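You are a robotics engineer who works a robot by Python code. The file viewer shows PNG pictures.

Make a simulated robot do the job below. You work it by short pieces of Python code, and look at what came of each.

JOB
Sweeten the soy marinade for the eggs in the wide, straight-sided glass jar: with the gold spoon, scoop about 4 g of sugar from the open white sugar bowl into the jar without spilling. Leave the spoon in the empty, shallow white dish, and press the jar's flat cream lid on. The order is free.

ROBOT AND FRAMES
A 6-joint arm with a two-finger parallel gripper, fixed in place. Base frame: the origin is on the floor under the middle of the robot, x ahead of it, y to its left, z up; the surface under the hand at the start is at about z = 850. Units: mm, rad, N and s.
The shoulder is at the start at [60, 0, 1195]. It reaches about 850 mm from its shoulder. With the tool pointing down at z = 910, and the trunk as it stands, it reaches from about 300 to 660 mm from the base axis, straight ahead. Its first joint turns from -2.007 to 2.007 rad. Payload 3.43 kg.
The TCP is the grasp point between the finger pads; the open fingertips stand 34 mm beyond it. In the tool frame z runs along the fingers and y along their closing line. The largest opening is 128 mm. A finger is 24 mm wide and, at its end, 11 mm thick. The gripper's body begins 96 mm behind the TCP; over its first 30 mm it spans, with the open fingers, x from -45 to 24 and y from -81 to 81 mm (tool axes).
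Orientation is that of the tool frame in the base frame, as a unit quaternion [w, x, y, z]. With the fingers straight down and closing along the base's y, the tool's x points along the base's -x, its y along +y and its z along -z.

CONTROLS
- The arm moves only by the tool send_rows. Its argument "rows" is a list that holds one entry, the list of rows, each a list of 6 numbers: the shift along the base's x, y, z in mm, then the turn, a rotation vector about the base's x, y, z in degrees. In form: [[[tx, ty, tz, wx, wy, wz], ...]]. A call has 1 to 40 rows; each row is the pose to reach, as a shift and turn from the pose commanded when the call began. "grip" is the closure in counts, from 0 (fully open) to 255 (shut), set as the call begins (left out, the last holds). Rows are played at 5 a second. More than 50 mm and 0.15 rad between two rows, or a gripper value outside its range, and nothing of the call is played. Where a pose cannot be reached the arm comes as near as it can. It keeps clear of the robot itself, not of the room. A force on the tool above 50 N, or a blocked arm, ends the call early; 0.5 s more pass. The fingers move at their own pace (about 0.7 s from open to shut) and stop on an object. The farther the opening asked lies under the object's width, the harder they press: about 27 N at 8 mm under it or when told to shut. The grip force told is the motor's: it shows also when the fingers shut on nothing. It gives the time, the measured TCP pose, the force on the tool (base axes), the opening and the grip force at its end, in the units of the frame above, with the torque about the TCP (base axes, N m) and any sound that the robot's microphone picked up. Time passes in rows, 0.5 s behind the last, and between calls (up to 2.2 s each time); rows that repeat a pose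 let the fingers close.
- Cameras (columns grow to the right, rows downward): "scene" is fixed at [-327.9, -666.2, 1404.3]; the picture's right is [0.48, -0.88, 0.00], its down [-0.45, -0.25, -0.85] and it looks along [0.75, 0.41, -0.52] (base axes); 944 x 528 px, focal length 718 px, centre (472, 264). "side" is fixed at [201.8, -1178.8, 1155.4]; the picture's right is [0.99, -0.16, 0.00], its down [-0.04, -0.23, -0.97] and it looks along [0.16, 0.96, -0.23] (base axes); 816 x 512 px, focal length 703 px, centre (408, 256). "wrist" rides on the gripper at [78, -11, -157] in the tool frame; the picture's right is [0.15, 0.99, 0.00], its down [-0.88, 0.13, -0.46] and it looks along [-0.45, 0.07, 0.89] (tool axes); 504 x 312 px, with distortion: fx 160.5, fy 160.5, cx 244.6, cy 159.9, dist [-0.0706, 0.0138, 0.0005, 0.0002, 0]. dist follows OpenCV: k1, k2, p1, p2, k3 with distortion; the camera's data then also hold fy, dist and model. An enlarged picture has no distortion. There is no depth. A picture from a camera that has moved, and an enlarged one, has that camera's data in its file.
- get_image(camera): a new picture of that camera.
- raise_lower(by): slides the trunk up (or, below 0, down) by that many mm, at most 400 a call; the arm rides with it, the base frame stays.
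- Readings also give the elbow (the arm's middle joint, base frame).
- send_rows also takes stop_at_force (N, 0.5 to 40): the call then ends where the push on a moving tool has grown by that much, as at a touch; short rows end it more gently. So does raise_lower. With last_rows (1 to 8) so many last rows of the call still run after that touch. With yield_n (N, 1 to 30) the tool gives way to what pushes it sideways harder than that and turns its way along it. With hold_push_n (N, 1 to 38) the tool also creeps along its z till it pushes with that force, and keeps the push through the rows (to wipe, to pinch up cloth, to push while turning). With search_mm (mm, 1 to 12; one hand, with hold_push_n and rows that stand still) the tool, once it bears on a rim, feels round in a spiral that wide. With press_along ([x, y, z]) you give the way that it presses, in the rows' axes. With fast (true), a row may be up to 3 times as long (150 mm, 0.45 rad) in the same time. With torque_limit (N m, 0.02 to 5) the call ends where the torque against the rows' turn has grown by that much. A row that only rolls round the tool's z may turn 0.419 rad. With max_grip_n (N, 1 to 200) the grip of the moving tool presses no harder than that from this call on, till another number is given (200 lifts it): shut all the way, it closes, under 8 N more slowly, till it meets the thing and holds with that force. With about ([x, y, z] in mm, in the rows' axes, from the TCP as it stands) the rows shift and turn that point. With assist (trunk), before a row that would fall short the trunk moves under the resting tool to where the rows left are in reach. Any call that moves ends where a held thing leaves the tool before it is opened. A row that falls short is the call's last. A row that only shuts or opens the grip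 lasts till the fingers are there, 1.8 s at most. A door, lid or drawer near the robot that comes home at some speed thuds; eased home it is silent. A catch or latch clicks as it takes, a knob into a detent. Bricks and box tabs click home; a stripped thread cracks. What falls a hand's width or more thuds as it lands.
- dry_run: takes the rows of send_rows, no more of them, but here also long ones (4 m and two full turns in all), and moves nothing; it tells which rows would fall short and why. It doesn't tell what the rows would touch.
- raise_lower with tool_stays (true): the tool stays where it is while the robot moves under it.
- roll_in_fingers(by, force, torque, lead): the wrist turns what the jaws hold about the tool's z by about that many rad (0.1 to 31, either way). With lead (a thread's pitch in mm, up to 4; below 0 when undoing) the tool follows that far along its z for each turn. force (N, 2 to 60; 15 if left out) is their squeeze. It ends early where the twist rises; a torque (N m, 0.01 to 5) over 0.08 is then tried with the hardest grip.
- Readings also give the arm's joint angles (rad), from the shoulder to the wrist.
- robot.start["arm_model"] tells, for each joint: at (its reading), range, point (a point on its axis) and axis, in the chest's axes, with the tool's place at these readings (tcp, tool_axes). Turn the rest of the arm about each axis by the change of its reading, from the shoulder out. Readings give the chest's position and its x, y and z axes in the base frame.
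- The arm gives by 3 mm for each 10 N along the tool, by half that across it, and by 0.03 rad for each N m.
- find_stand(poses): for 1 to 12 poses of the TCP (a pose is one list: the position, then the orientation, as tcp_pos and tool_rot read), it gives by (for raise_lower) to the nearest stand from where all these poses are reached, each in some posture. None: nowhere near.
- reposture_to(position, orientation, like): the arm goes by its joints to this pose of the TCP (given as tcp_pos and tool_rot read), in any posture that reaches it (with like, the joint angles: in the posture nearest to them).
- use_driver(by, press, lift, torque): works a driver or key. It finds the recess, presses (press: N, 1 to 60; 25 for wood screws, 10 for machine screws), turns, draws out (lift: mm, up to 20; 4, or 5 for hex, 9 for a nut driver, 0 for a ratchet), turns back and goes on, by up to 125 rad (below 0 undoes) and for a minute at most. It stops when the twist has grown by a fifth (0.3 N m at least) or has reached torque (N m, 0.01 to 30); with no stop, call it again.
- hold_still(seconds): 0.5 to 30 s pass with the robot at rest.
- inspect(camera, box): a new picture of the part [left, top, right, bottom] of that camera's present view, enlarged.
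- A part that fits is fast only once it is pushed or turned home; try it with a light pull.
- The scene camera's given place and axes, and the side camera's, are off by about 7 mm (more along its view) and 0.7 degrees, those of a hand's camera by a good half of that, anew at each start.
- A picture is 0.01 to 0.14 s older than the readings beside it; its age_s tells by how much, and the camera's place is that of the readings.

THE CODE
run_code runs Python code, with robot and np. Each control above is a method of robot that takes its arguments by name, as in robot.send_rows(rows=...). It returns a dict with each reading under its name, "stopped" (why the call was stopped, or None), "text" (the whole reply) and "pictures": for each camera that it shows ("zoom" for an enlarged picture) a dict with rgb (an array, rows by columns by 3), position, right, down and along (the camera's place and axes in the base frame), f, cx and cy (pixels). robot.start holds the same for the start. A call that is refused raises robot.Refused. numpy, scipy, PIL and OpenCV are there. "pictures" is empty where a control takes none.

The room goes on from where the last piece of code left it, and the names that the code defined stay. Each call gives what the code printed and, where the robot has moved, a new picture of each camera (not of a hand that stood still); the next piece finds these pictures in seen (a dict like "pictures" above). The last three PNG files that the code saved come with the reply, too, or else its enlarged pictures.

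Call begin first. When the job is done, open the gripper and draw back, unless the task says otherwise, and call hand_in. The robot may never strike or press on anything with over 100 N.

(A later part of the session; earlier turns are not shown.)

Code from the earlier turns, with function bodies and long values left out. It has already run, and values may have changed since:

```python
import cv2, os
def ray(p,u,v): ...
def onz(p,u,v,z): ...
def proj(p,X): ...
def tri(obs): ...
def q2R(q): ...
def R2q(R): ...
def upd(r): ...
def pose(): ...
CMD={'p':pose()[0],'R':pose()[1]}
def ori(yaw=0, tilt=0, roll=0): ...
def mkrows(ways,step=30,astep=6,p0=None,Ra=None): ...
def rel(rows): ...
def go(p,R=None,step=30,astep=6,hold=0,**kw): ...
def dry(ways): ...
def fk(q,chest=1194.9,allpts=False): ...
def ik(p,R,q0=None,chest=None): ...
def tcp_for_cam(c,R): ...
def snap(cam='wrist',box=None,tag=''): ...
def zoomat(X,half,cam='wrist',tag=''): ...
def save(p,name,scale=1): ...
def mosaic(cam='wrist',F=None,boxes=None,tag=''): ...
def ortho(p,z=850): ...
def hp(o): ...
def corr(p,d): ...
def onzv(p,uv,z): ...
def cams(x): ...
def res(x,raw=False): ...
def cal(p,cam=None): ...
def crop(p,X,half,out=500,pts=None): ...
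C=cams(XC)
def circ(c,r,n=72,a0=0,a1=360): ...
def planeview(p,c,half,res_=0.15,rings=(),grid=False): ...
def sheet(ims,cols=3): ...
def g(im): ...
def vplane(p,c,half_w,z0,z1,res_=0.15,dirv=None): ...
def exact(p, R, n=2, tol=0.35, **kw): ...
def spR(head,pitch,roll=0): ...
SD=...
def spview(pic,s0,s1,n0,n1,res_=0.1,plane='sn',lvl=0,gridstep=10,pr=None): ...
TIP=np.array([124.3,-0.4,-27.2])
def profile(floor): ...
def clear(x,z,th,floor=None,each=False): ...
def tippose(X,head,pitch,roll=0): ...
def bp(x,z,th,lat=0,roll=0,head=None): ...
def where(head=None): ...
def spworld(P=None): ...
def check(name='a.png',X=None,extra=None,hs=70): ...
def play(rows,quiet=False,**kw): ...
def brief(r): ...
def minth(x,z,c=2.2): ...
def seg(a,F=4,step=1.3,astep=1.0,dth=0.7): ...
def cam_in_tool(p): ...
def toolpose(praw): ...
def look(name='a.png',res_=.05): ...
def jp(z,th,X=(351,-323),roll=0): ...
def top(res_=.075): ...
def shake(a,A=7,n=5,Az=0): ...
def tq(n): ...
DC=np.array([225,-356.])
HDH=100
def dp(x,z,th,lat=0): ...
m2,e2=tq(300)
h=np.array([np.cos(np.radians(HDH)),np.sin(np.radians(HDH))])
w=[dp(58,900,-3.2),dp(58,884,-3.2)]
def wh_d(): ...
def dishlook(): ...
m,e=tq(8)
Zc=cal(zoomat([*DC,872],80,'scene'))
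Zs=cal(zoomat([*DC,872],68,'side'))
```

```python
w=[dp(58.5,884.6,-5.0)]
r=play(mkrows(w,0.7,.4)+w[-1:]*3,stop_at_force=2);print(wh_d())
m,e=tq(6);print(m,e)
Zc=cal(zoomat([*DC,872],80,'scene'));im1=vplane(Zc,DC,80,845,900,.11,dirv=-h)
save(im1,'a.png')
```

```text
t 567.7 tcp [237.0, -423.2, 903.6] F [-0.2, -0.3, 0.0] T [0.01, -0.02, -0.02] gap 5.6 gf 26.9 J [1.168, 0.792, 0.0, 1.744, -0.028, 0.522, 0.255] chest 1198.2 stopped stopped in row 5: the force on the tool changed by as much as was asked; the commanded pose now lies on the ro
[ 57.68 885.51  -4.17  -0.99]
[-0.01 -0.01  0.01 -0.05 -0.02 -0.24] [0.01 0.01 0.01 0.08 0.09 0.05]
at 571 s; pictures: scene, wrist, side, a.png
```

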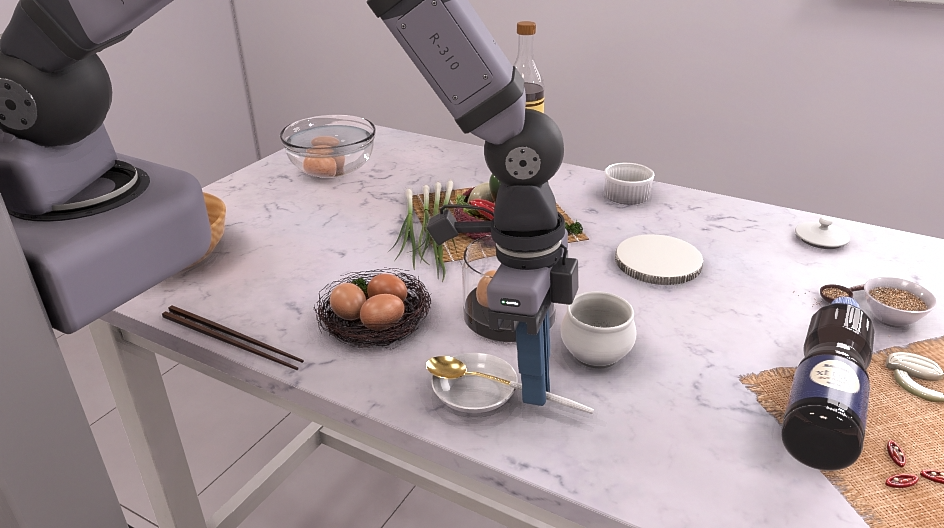

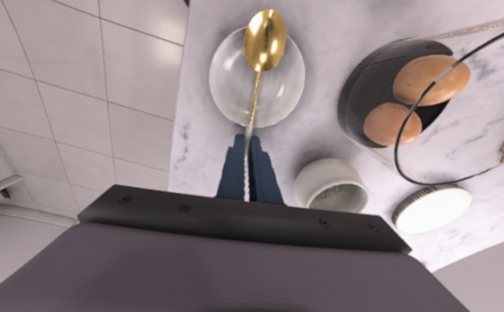

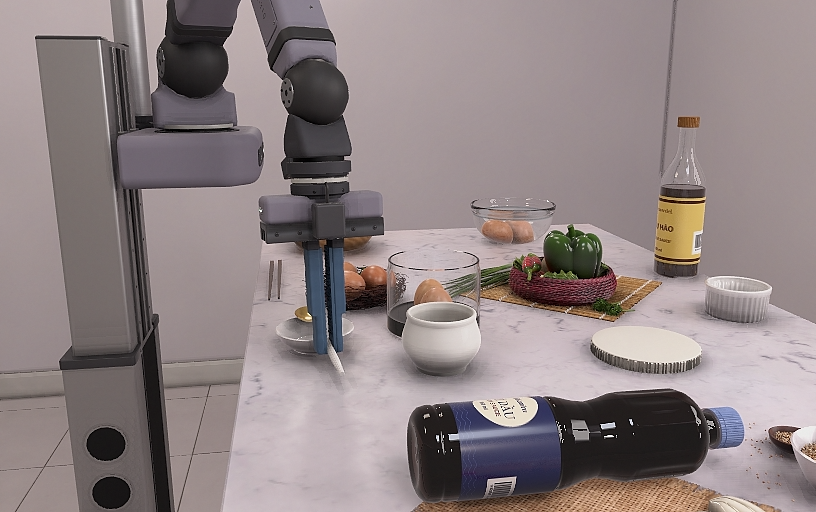

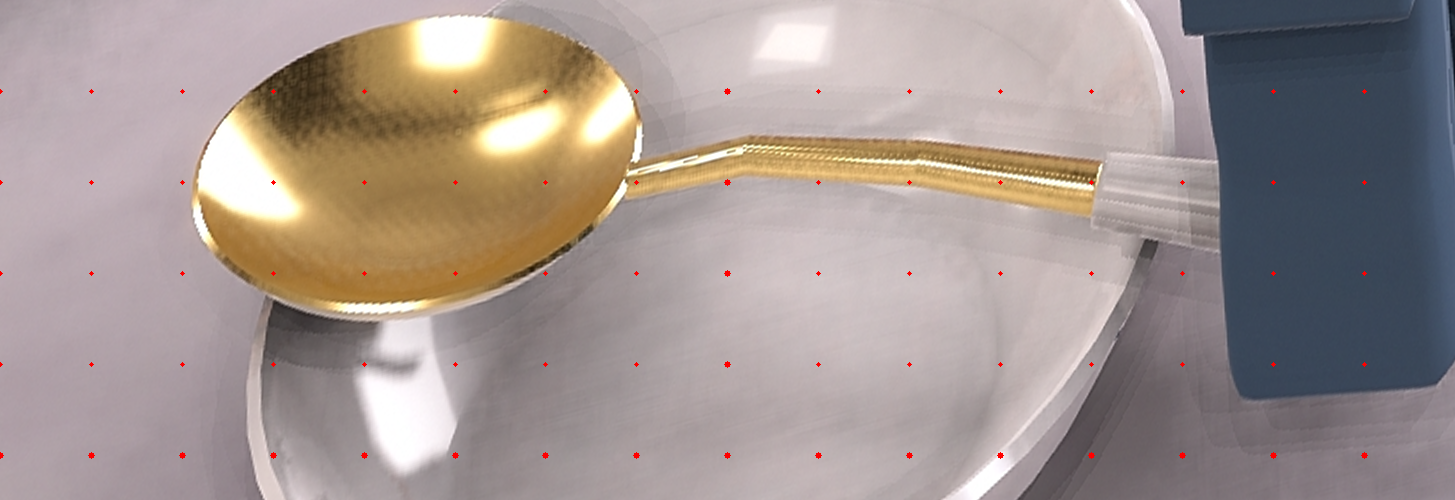

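```python
go(CMD['p']+[0,0,-0.3],None,hold=2,quiet=True)
go(CMD['p'],None,hold=7,grip=205)
r=upd(robot.hold_still(seconds=2))
dishlook()
```

```text
t 573.4 tcp [235.2, -423.3, 903.8] F [0.0, -0.08, -0.3] T [0.02, 0.03, 0.02] gap 24.8 gf 0.1 J [1.168, 0.796, 0.0, 1.737, -0.03, 0.534, 0.257] chest 1198.2 stopped 
   err [-1.15 -0.62  0.51] [ 1.15 -0.   -0.25]
at 575 s; pictures: scene, wrist, side, a.png
```

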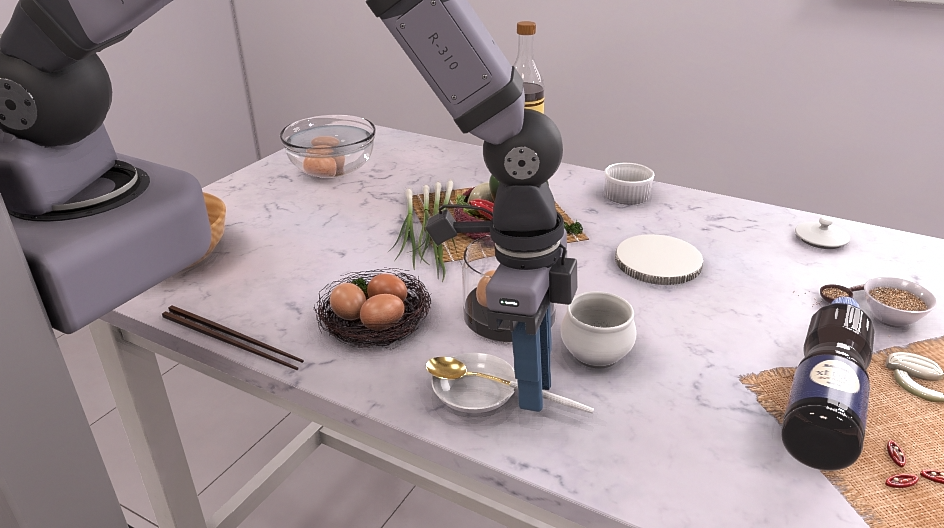

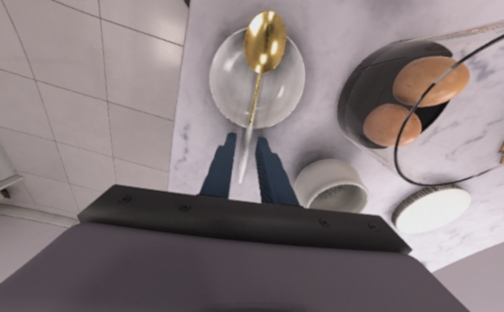

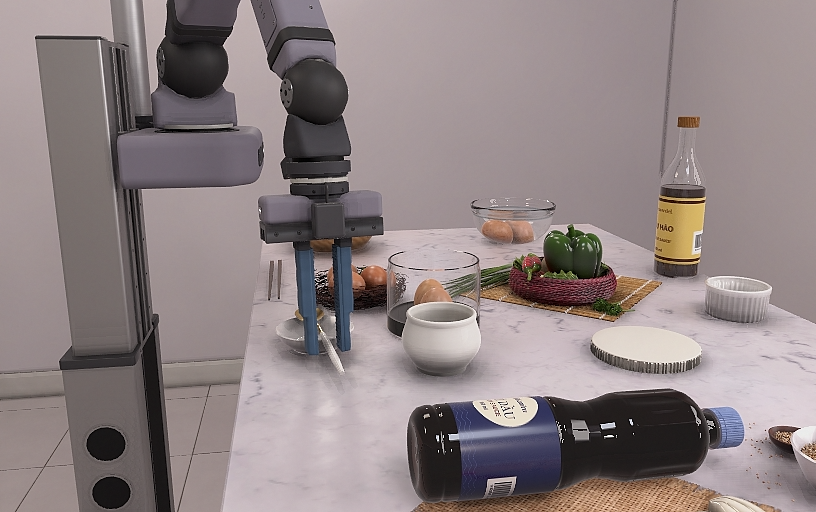

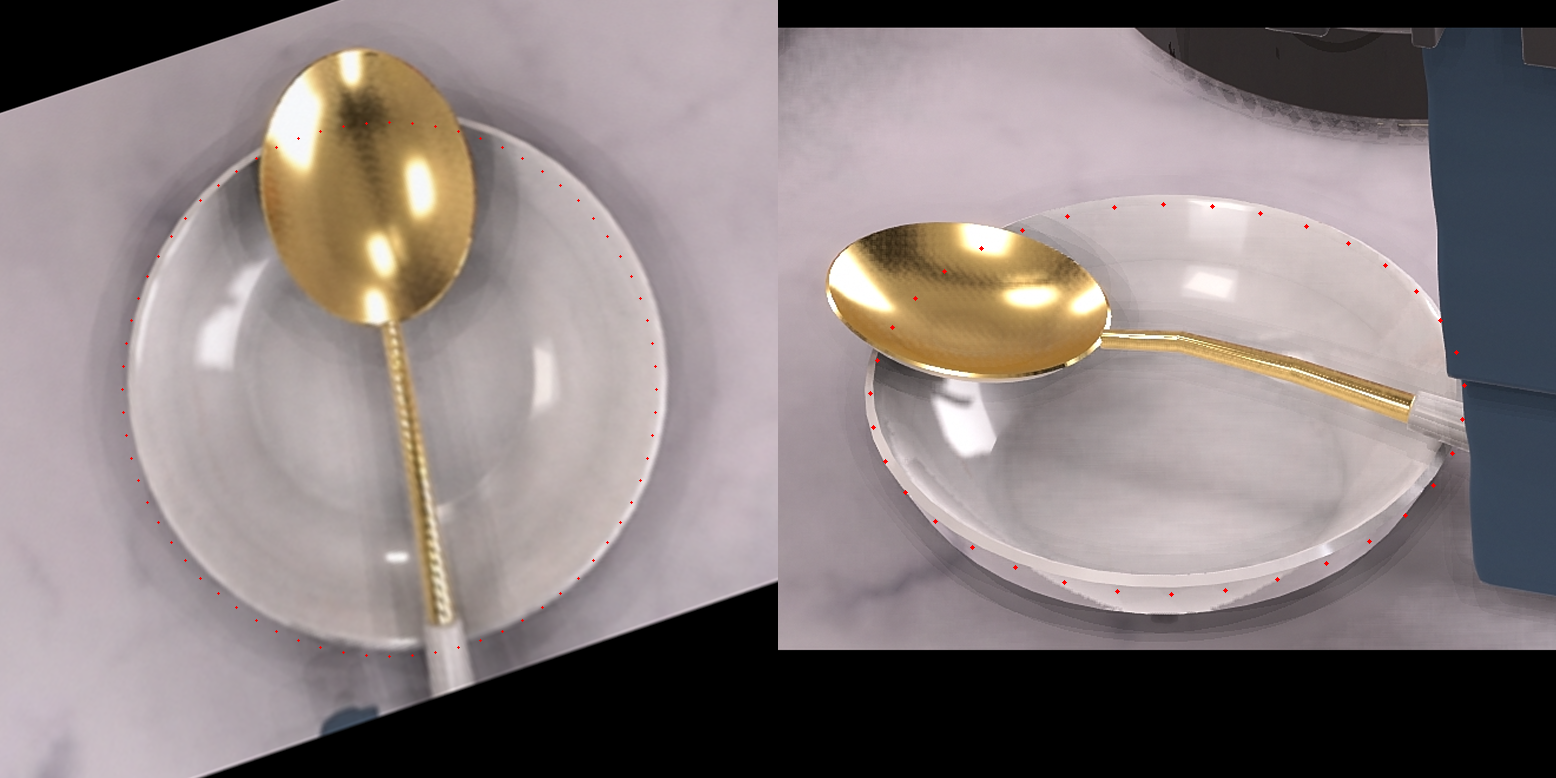

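```python
CMD['R']=pose()[1]
go(CMD['p']+[0,0,40],None,step=8,quiet=True)
go(CMD['p']+[0,0,110],None,step=25,hold=1)
LC=np.array([610.2,-450.]);YL=-39.3;TL=30
fL=np.array([np.cos(np.radians(YL)),np.sin(np.radians(YL)),0]);tL=np.array([-fL[1],fL[0],0])
RL=ori(YL,TL)
PL=np.array([*LC,850+35.4+1.2])-9.6*fL
w=[([380,-380,1060],ori(-55,20)),(PL-60*fL+[0,0,130],RL),(PL+[0,0,55],RL)]
for a in w+[(PL,RL)]: print(a[0],ik(np.array(a[0]),a[1]))
dry(w+[(PL,RL)])
r=play(mkrows(w,22,5)+w[-1:]*3,grip=0)
def lidlook(z=863.5,name='a.png',c=None,rings=[62.3]):
    c=LC if c is None else c
    M=cal(mosaic(F=700,boxes=[[x,y,x+112,y+70] for y in (40,95,140) for x in (150,240)]))
    im=planeview(M,[*c,z],85,.15,rings);save(im,name);return M
ML=lidlook()
```

```text
t 578.5 tcp [236.5, -423.0, 1052.6] F [-1.2, -1.2, 0.7] T [-0.01, 0.0, -0.01] gap 24.8 gf 0.0 J [1.168, 0.485, 0.0, 1.686, -0.019, 0.894, 0.244] chest 1198.2 stopped 
   err [ 0.15 -0.32 -0.69] [0. 0. 0.]
[380, -380, 1060] (array([ 0.85,  0.41,  0.  ,  1.82, -0.07,  0.56,  0.16]), np.float64(2.9777804302923357e-13))
[ 556.34 -405.92 1016.6 ] (array([ 0.69,  0.83,  0.  ,  1.32, -0.  ,  0.46,  0.  ]), np.float64(1.2874882619153955e-13))
[ 602.77 -443.92  941.6 ] (array([ 0.69,  1.22,  0.  ,  0.83, -0.  ,  0.57,  0.  ]), np.float64(2.4663574577041577e-11))
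[ 602.77 -443.92  886.6 ] (array([ 0.69,  1.35,  0.  ,  0.76, -0.  ,  0.51,  0.  ]), np.float64(2.1001995376744395e-13))
every row is in reach
t 583.4 tcp [604.0, -443.2, 940.0] F [-0.06, 0.05, 0.06] T [-0.02, 0.02, 0.04] gap 128.0 gf 0.0 J [0.684, 1.223, 0.0, 0.831, -0.005, 0.564, 0.003] chest 1198.2 stopped 
   err [ 1.23  0.72 -1.6 ] [-0.06  0.24  0.05]
at 583 s; pictures: scene, wrist, side, a.png
```

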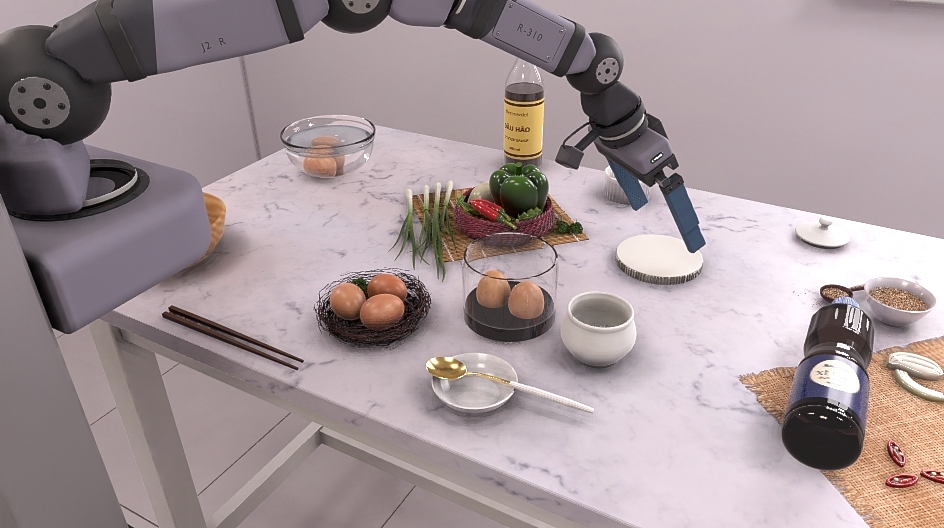

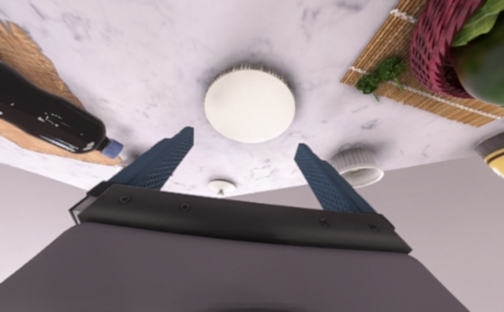

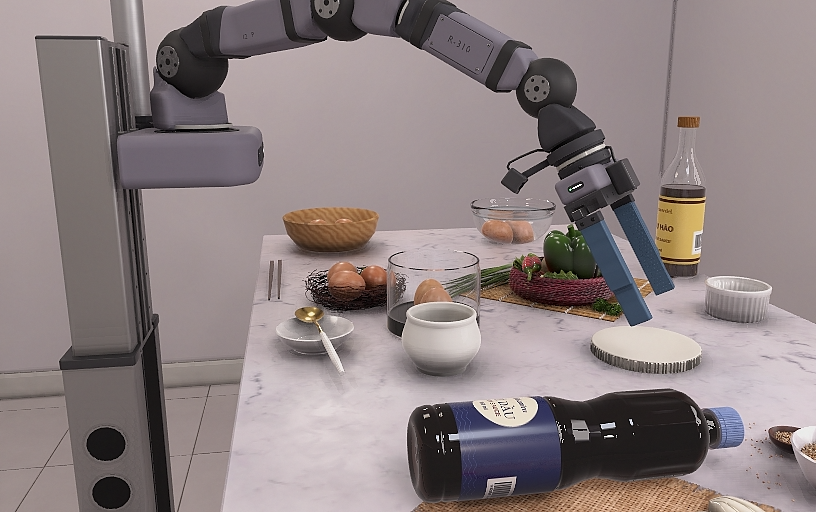

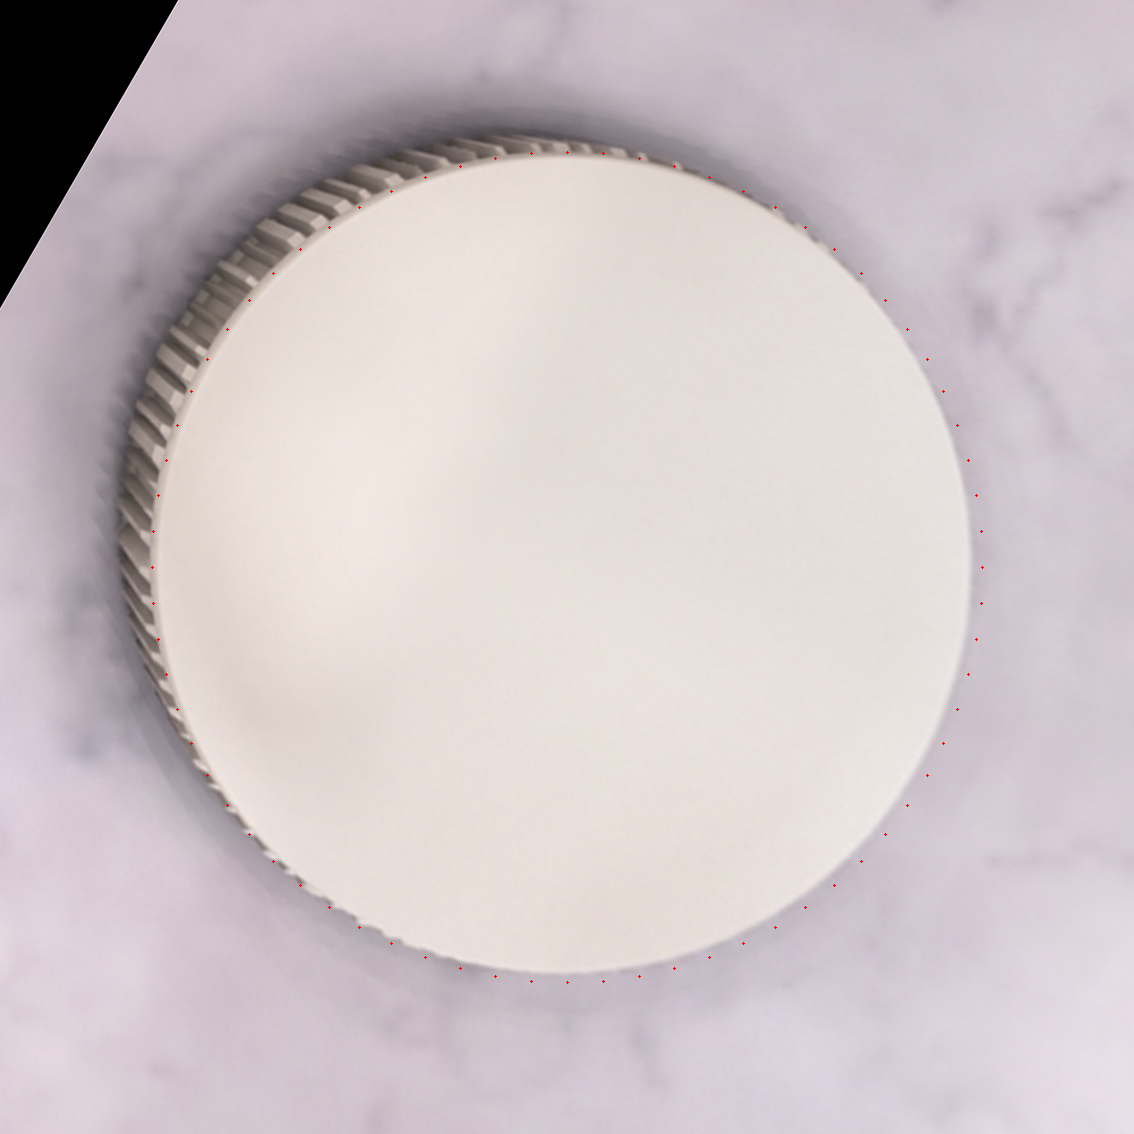

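```python
CMD['p']=CMD['p']+[0.5,0.3,-0.6]
r=go(PL+[0,0,15],RL,step=6,hold=3,stop_at_force=4)
def gaps(name='a.png',z=863.0):
    ims=[]
    for box in ([165,88,249,165],[255,95,339,172]):
        raw=snap('wrist',box);p,R=toolpose(raw);Z=cal(raw)
        sgn=-1 if box[0]<200 else 1
        pts=p+R.apply([[12,sgn*64,34],[-12,sgn*64,34],[12,sgn*64,20]])
        ty=R.apply([0,1,0]);ty[2]=0;ty/=np.linalg.norm(ty);fx=np.cross(ty,[0,0,1])
        c=p+R.apply([12,sgn*64,34]);c[2]=z
        u,v=np.meshgrid(np.arange(-15,15,.045),np.arange(-25,25,.075))
        W=c+u.reshape(-1,1)*ty+v.reshape(-1,1)*fx
        uv=proj(Z,W).astype(np.float32)
        im=cv2.remap(Z['rgb'],uv[:,0].reshape(u.shape),uv[:,1].reshape(u.shape),cv2.INTER_CUBIC)
        for k in range(-4,5):
            for y in range(0,im.shape[0],25): cv2.circle(im,(int(round((15+k)/.045)),y),2 if k==0 else 0,(255,0,0),-1)
        ims.append(im)
    save(np.hstack(ims),name)
gaps()
```

```text
t 585.7 tcp [602.8, -445.0, 901.3] F [0.05, -0.03, -0.04] T [-0.01, 0.0, -0.02] gap 128.0 gf 0.0 J [0.686, 1.312, 0.0, 0.782, -0.005, 0.524, 0.002] chest 1198.2 stopped 
   err [ 0.03 -1.08 -0.3 ] [-0.12  0.14  0.17]
at 586 s; pictures: scene, wrist, side, a.png
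```

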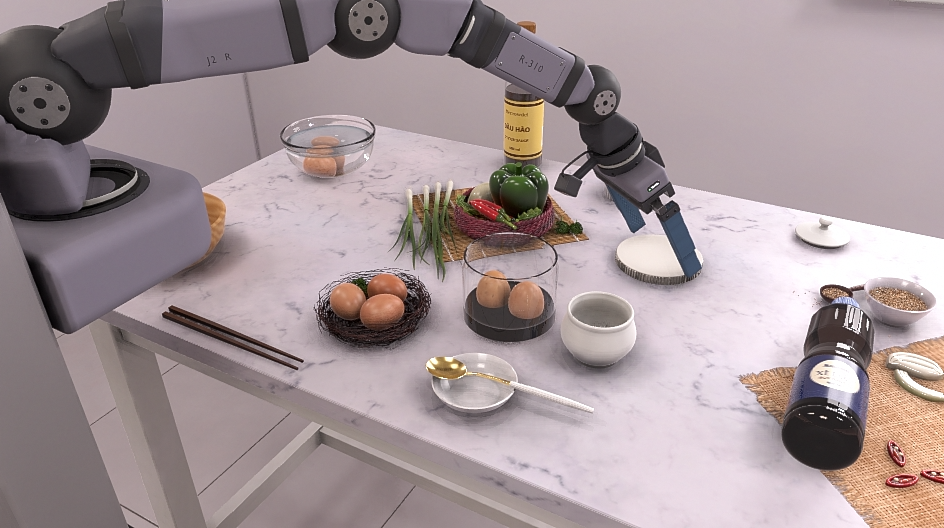

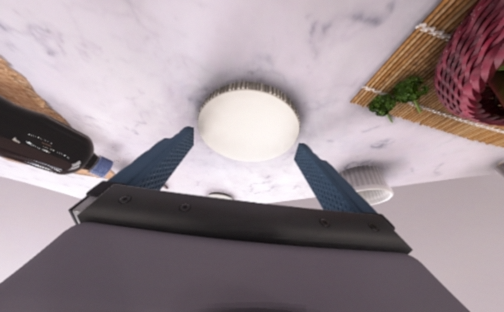

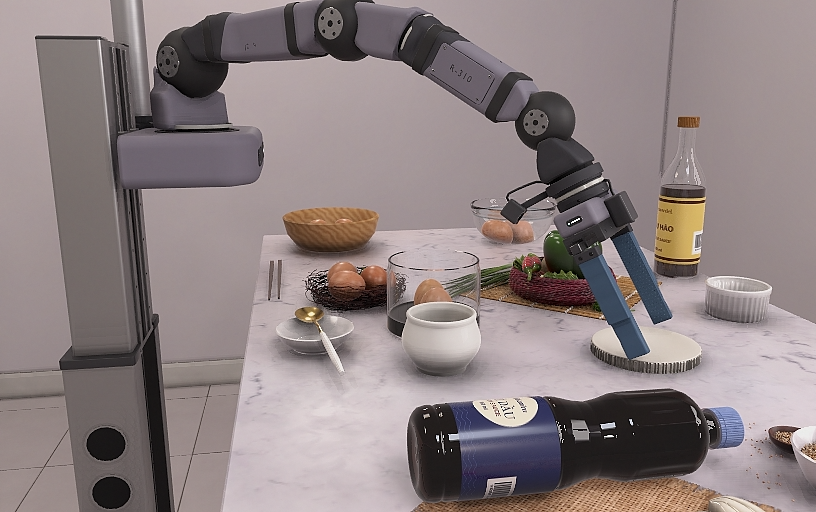

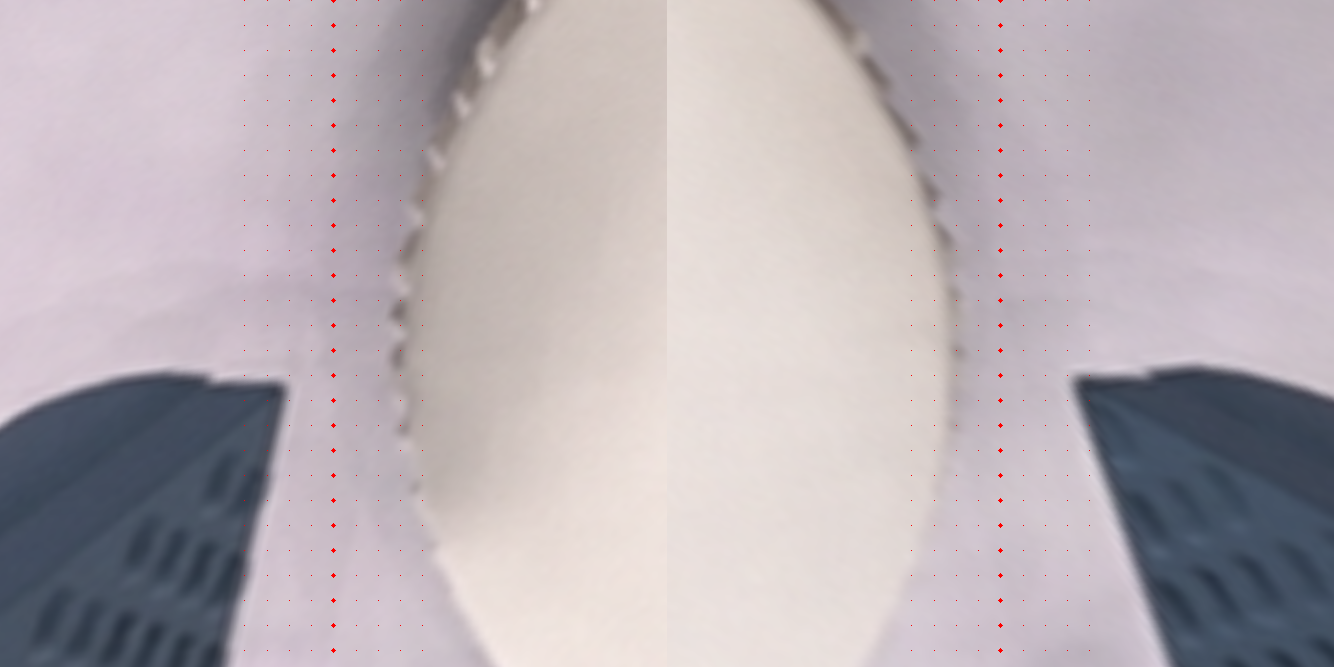

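```python
PL=PL-1.0*fL
r=go(PL+[0,0,-3],RL,step=1.2,stop_at_force=3);print(pose()[0],PL)
gaps(z=862)
```

```text
t 589.8 tcp [601.3, -443.0, 885.6] F [0.1, -0.6, 0.8] T [0.02, -0.01, 0.03] gap 127.9 gf 0.2 J [0.684, 1.351, 0.0, 0.763, -0.003, 0.504, 0.002] chest 1198.2 stopped stopped in row 16: the force on the tool changed by as much as was asked; the commanded pose now lies on the r
[ 601.3 -443.   885.6] [ 602.   -443.29  886.6 ]
at 590 s; pictures: scene, wrist, side, a.png
```

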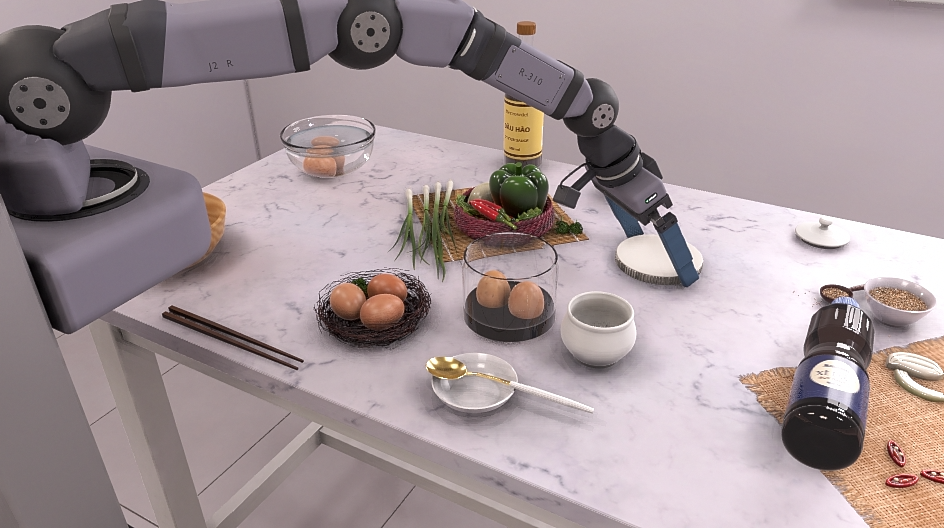

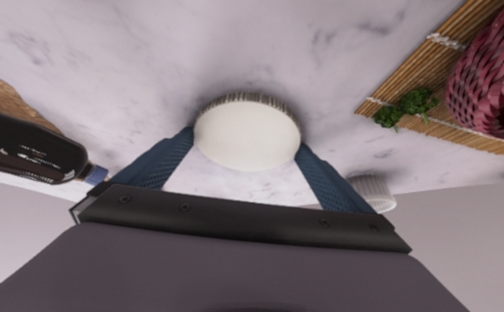

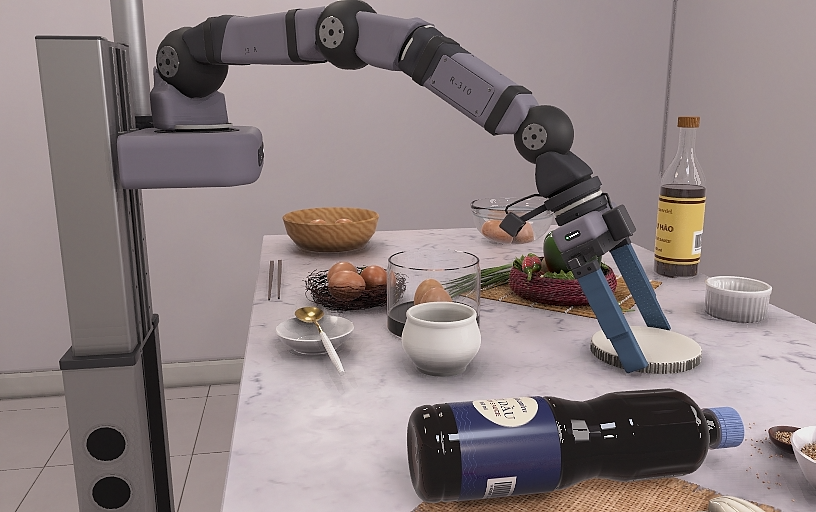

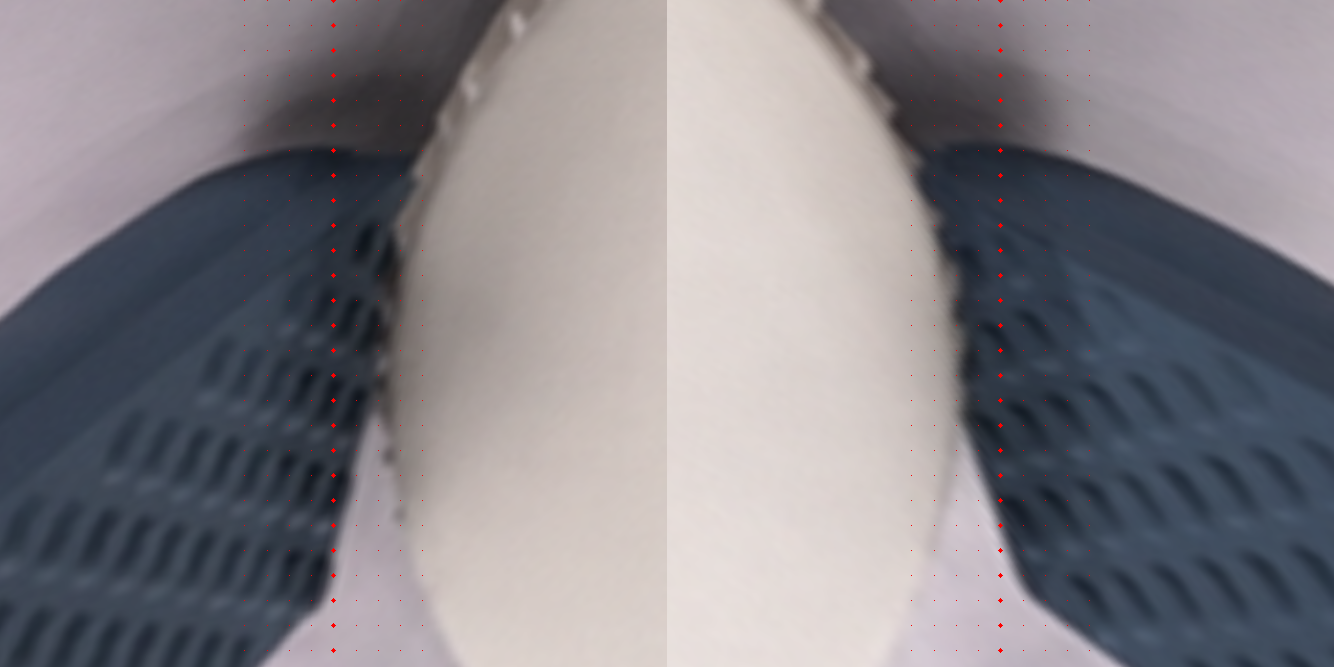

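```python
go(CMD['p']+[0,0,1.0],None,hold=2,quiet=True)
r=go(CMD['p'],None,hold=6,grip=60)
raw=snap('wrist',[175,75,325,185]);Tp,TR=toolpose(raw);G0=cal(raw);print(Tp,pose()[0])
im0=planeview(G0,[*LC,863.5],72,.19,[61.3])
r=go(CMD['p']+[0,0,25],None,step=4,hold=3)
raw=snap('wrist',[175,75,325,185]);G1=cal(raw)
G1b=dict(G0);G1b['rgb']=G1['rgb']
im1=planeview(G1b,[*LC,863.5],72,.19,[61.3])
save(np.hstack([im0,im1]),'a.png')
```

```text
t 592.2 tcp [602.2, -442.7, 885.2] F [0.16, 0.08, 0.21] T [0.03, -0.02, 0.03] gap 121.3 gf 27.2 J [0.684, 1.347, 0.0, 0.766, -0.005, 0.504, 0.003] chest 1198.2 stopped 
   err [ 0.12  0.65 -1.35] [-0.05  0.26  0.09]
[ 602.55 -442.16  887.24] [ 602.2 -442.7  885.2]
t 594.3 tcp [601.5, -444.2, 912.1] F [-0.32, 0.04, 0.03] T [-0.01, 0.01, 0.01] gap 97.9 gf 0.3 J [0.684, 1.281, 0.0, 0.812, -0.005, 0.527, 0.003] chest 1198.2 stopped 
   err [-0.58 -0.85  0.55] [-0.09  0.13  0.06]
at 594 s; pictures: scene, wrist, side, a.png
```

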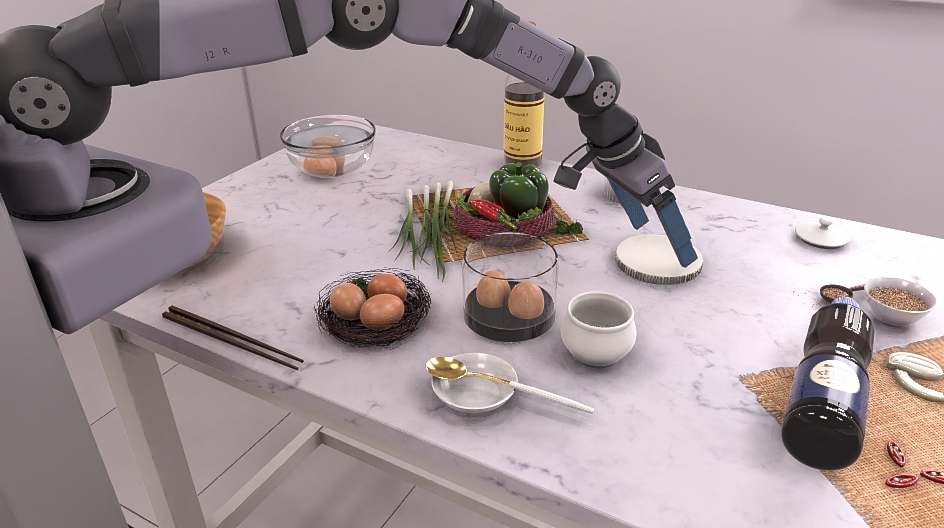

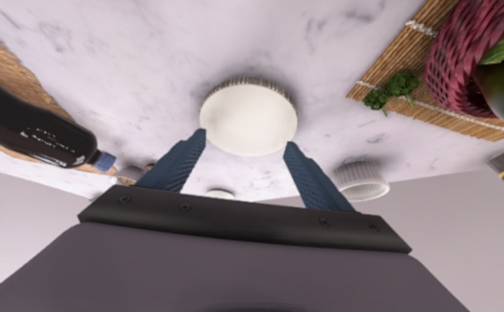

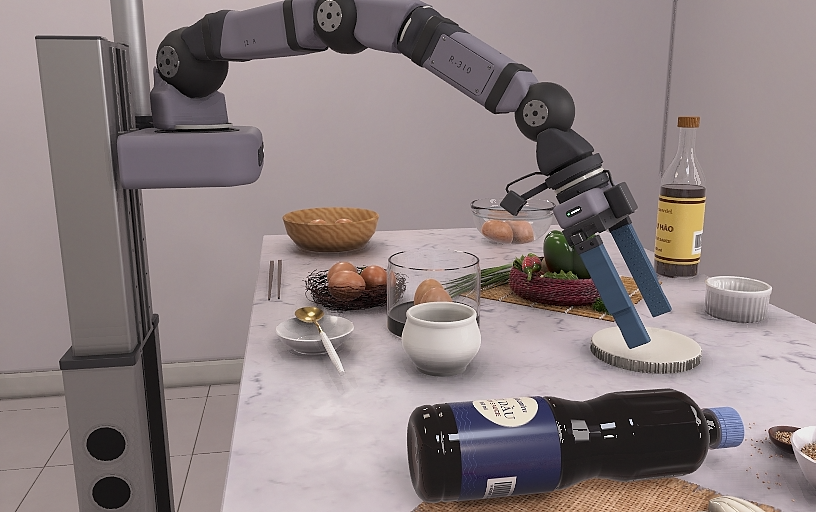

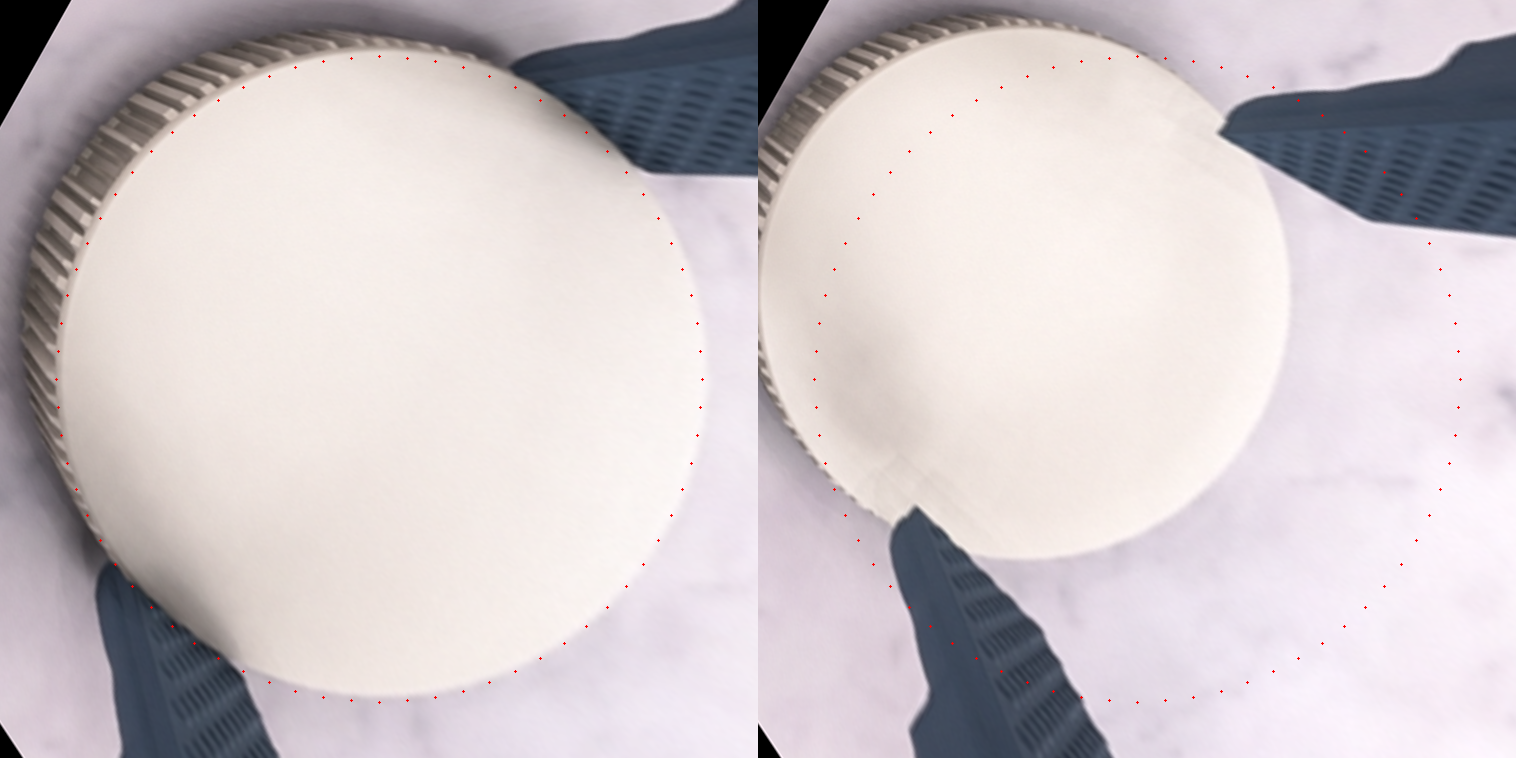

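```python
print(r['text'])
r=go(PL+[0,0,16],RL,step=6,hold=5,grip=0)
gaps()
Zc=cal(zoomat([*LC,860],80,'scene'));Zs=cal(zoomat([*LC,860],75,'side'))
save(np.hstack([planeview(Zc,[*LC,863.5],75,.2,[61.3]),planeview(C[7],[*LC,863.5],75,.2,[61.3])]),'b.png')
```

```text
time: 594.3
tcp_pos: [601.5, -444.2, 912.1]
tool_rot: [0.243, 0.324, 0.91, -0.088]
force: [0.2, -0.1, -0.3]
mean force: [-0.32, 0.04, 0.03]
torque: [-0.01, 0.01, 0.01]
finger_gap: 97.9
grasp_force: 0.3
joint angles: [0.684, 1.281, 0.0, 0.812, -0.005, 0.527, 0.003]
elbow: [287.7, -184.5, 1251.2]
joints allow a turn about the tool's z of: [2.967, -2.967]
trunk travel left (down, up): [-879.0, 111.0]
chest position: [0.5, -1.0, 1198.2]
chest axes: [[1.0, 0.0, 0.0], [0.0, 1.0, 0.0], [0.0, 0.0, 1.0]]
t 595.8 tcp [602.1, -443.4, 903.7] F [-0.22, -0.22, -0.01] T [0.03, -0.01, 0.02] gap 128.1 gf 0.0 J [0.684, 1.302, 0.0, 0.799, -0.005, 0.517, 0.003] chest 1198.2 stopped 
   err [ 0.1  -0.11  1.1 ] [-0.09  0.13  0.06]
at 596 s; pictures: scene, wrist, side, a.png, b.png
```

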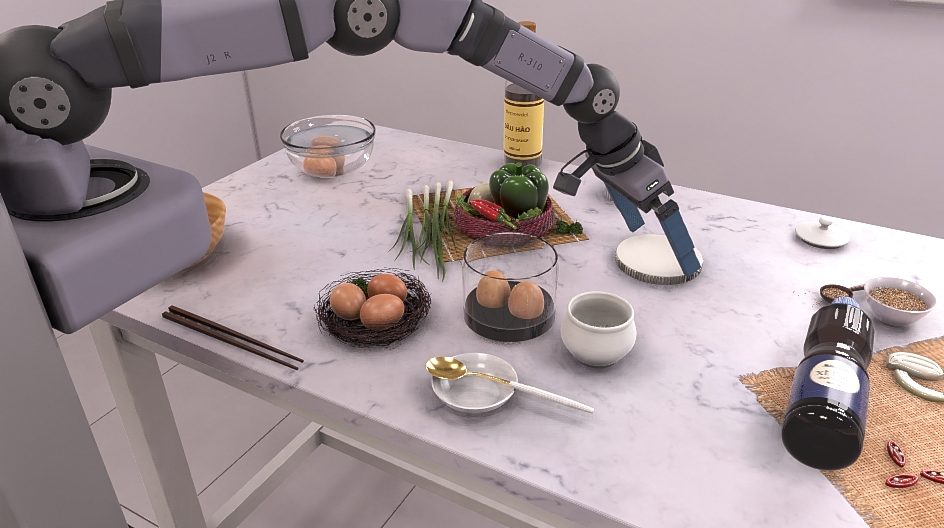

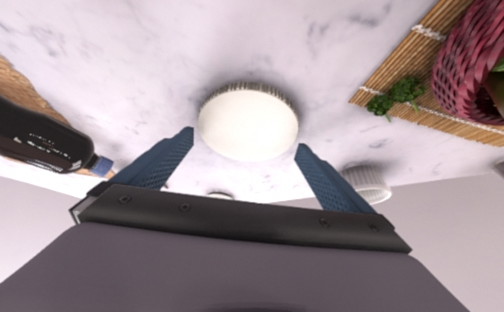

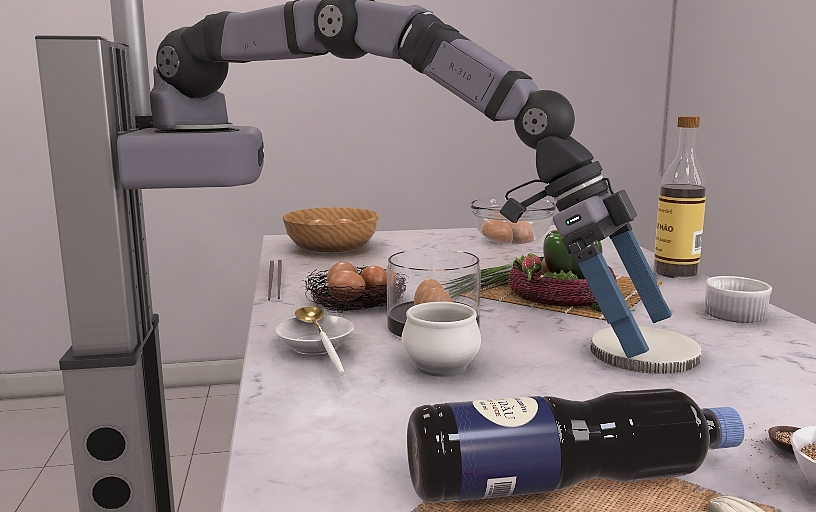

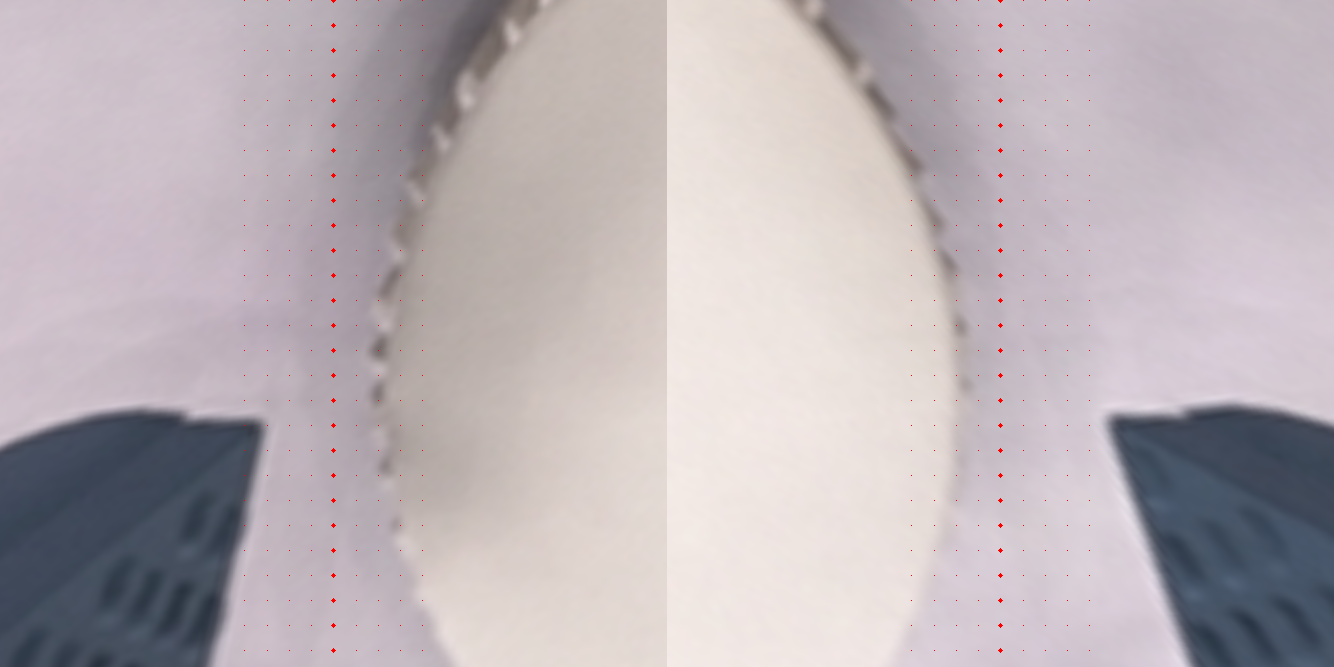

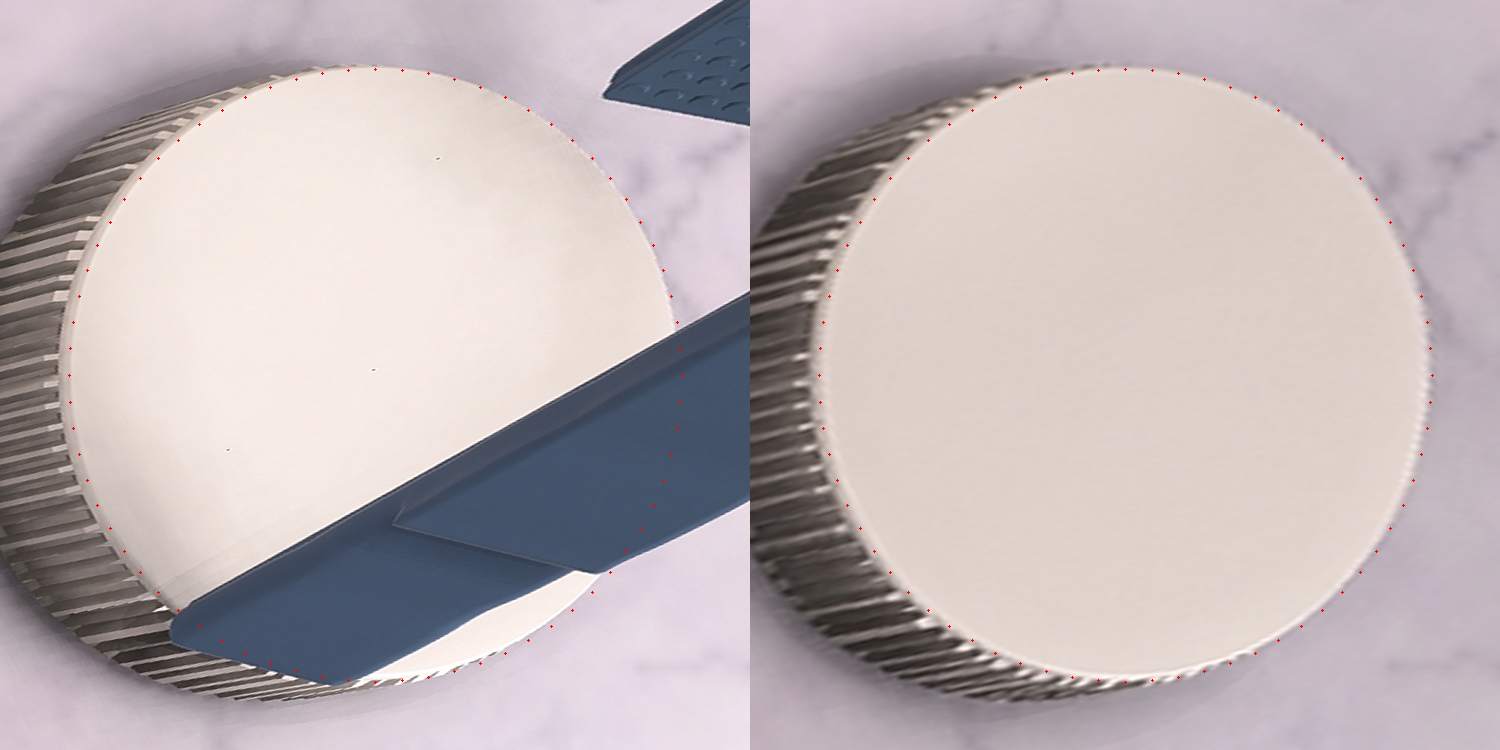

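```python
PL=PL-0.3*tL
r=go(PL+[0,0,-3],RL,step=1.2,stop_at_force=3)
go(CMD['p']+[0,0,0.7],None,hold=2,quiet=True)
r=go(CMD['p'],None,hold=8,grip=255,max_grip_n=12)
ims=[]
def sidelid():
    Zs=cal(zoomat([*LC,865],72,'side'));return vplane(Zs,LC,75,825,900,.2)
ims.append(sidelid())
for i in range(3):
    r=go(CMD['p']+[0,0,2],None,step=1,hold=3);ims.append(sidelid())
    if r['stopped'] or r['finger_gap']<118: break
save(sheet(ims,2),'a.png')
```

```text
t 599.9 tcp [601.1, -443.3, 886.2] F [-0.3, 0.2, 1.6] T [0.01, -0.02, -0.01] gap 128.1 gf 0.1 J [0.686, 1.351, 0.0, 0.763, -0.002, 0.506, -0.002] chest 1198.1 stopped stopped in row 16: the force on the tool changed by as much as was asked; the commanded pose now lies on the r
t 602.9 tcp [601.3, -443.3, 886.3] F [-0.19, -0.06, 0.05] T [0.01, 0.01, -0.03] gap 121.7 gf 9.6 J [0.686, 1.351, 0.0, 0.763, -0.002, 0.504, -0.002] chest 1198.2 stopped 
   err [-0.53  0.19 -0.59] [0.01 0.09 0.09]
t 604.0 tcp [601.6, -442.7, 888.0] F [-0.22, -0.02, 0.13] T [0.01, -0.02, 0.05] gap 121.7 gf 10.1 J [0.686, 1.347, 0.0, 0.764, -0.002, 0.506, 0.0] chest 1198.2 stopped 
   err [-0.23  0.79 -0.89] [-0.09  0.13  0.06]
t 605.1 tcp [603.7, -442.4, 889.6] F [0.23, 0.13, -0.31] T [0.05, 0.0, -0.01] gap 121.7 gf 10.3 J [0.686, 1.342, 0.0, 0.768, -0.002, 0.508, 0.0] chest 1198.2 stopped 
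   err [ 1.87  1.09 -1.29] [-0.09  0.13  0.06]
t 606.2 tcp [601.6, -444.6, 891.5] F [-0.05, 0.07, -0.37] T [-0.02, 0.04, 0.02] gap 121.7 gf 9.7 J [0.686, 1.335, 0.0, 0.773, -0.002, 0.51, 0.0] chest 1198.2 stopped 
   err [-0.23 -1.11 -1.39] [-0.09  0.13  0.06]
at 606 s; pictures: scene, wrist, side, a.png
```

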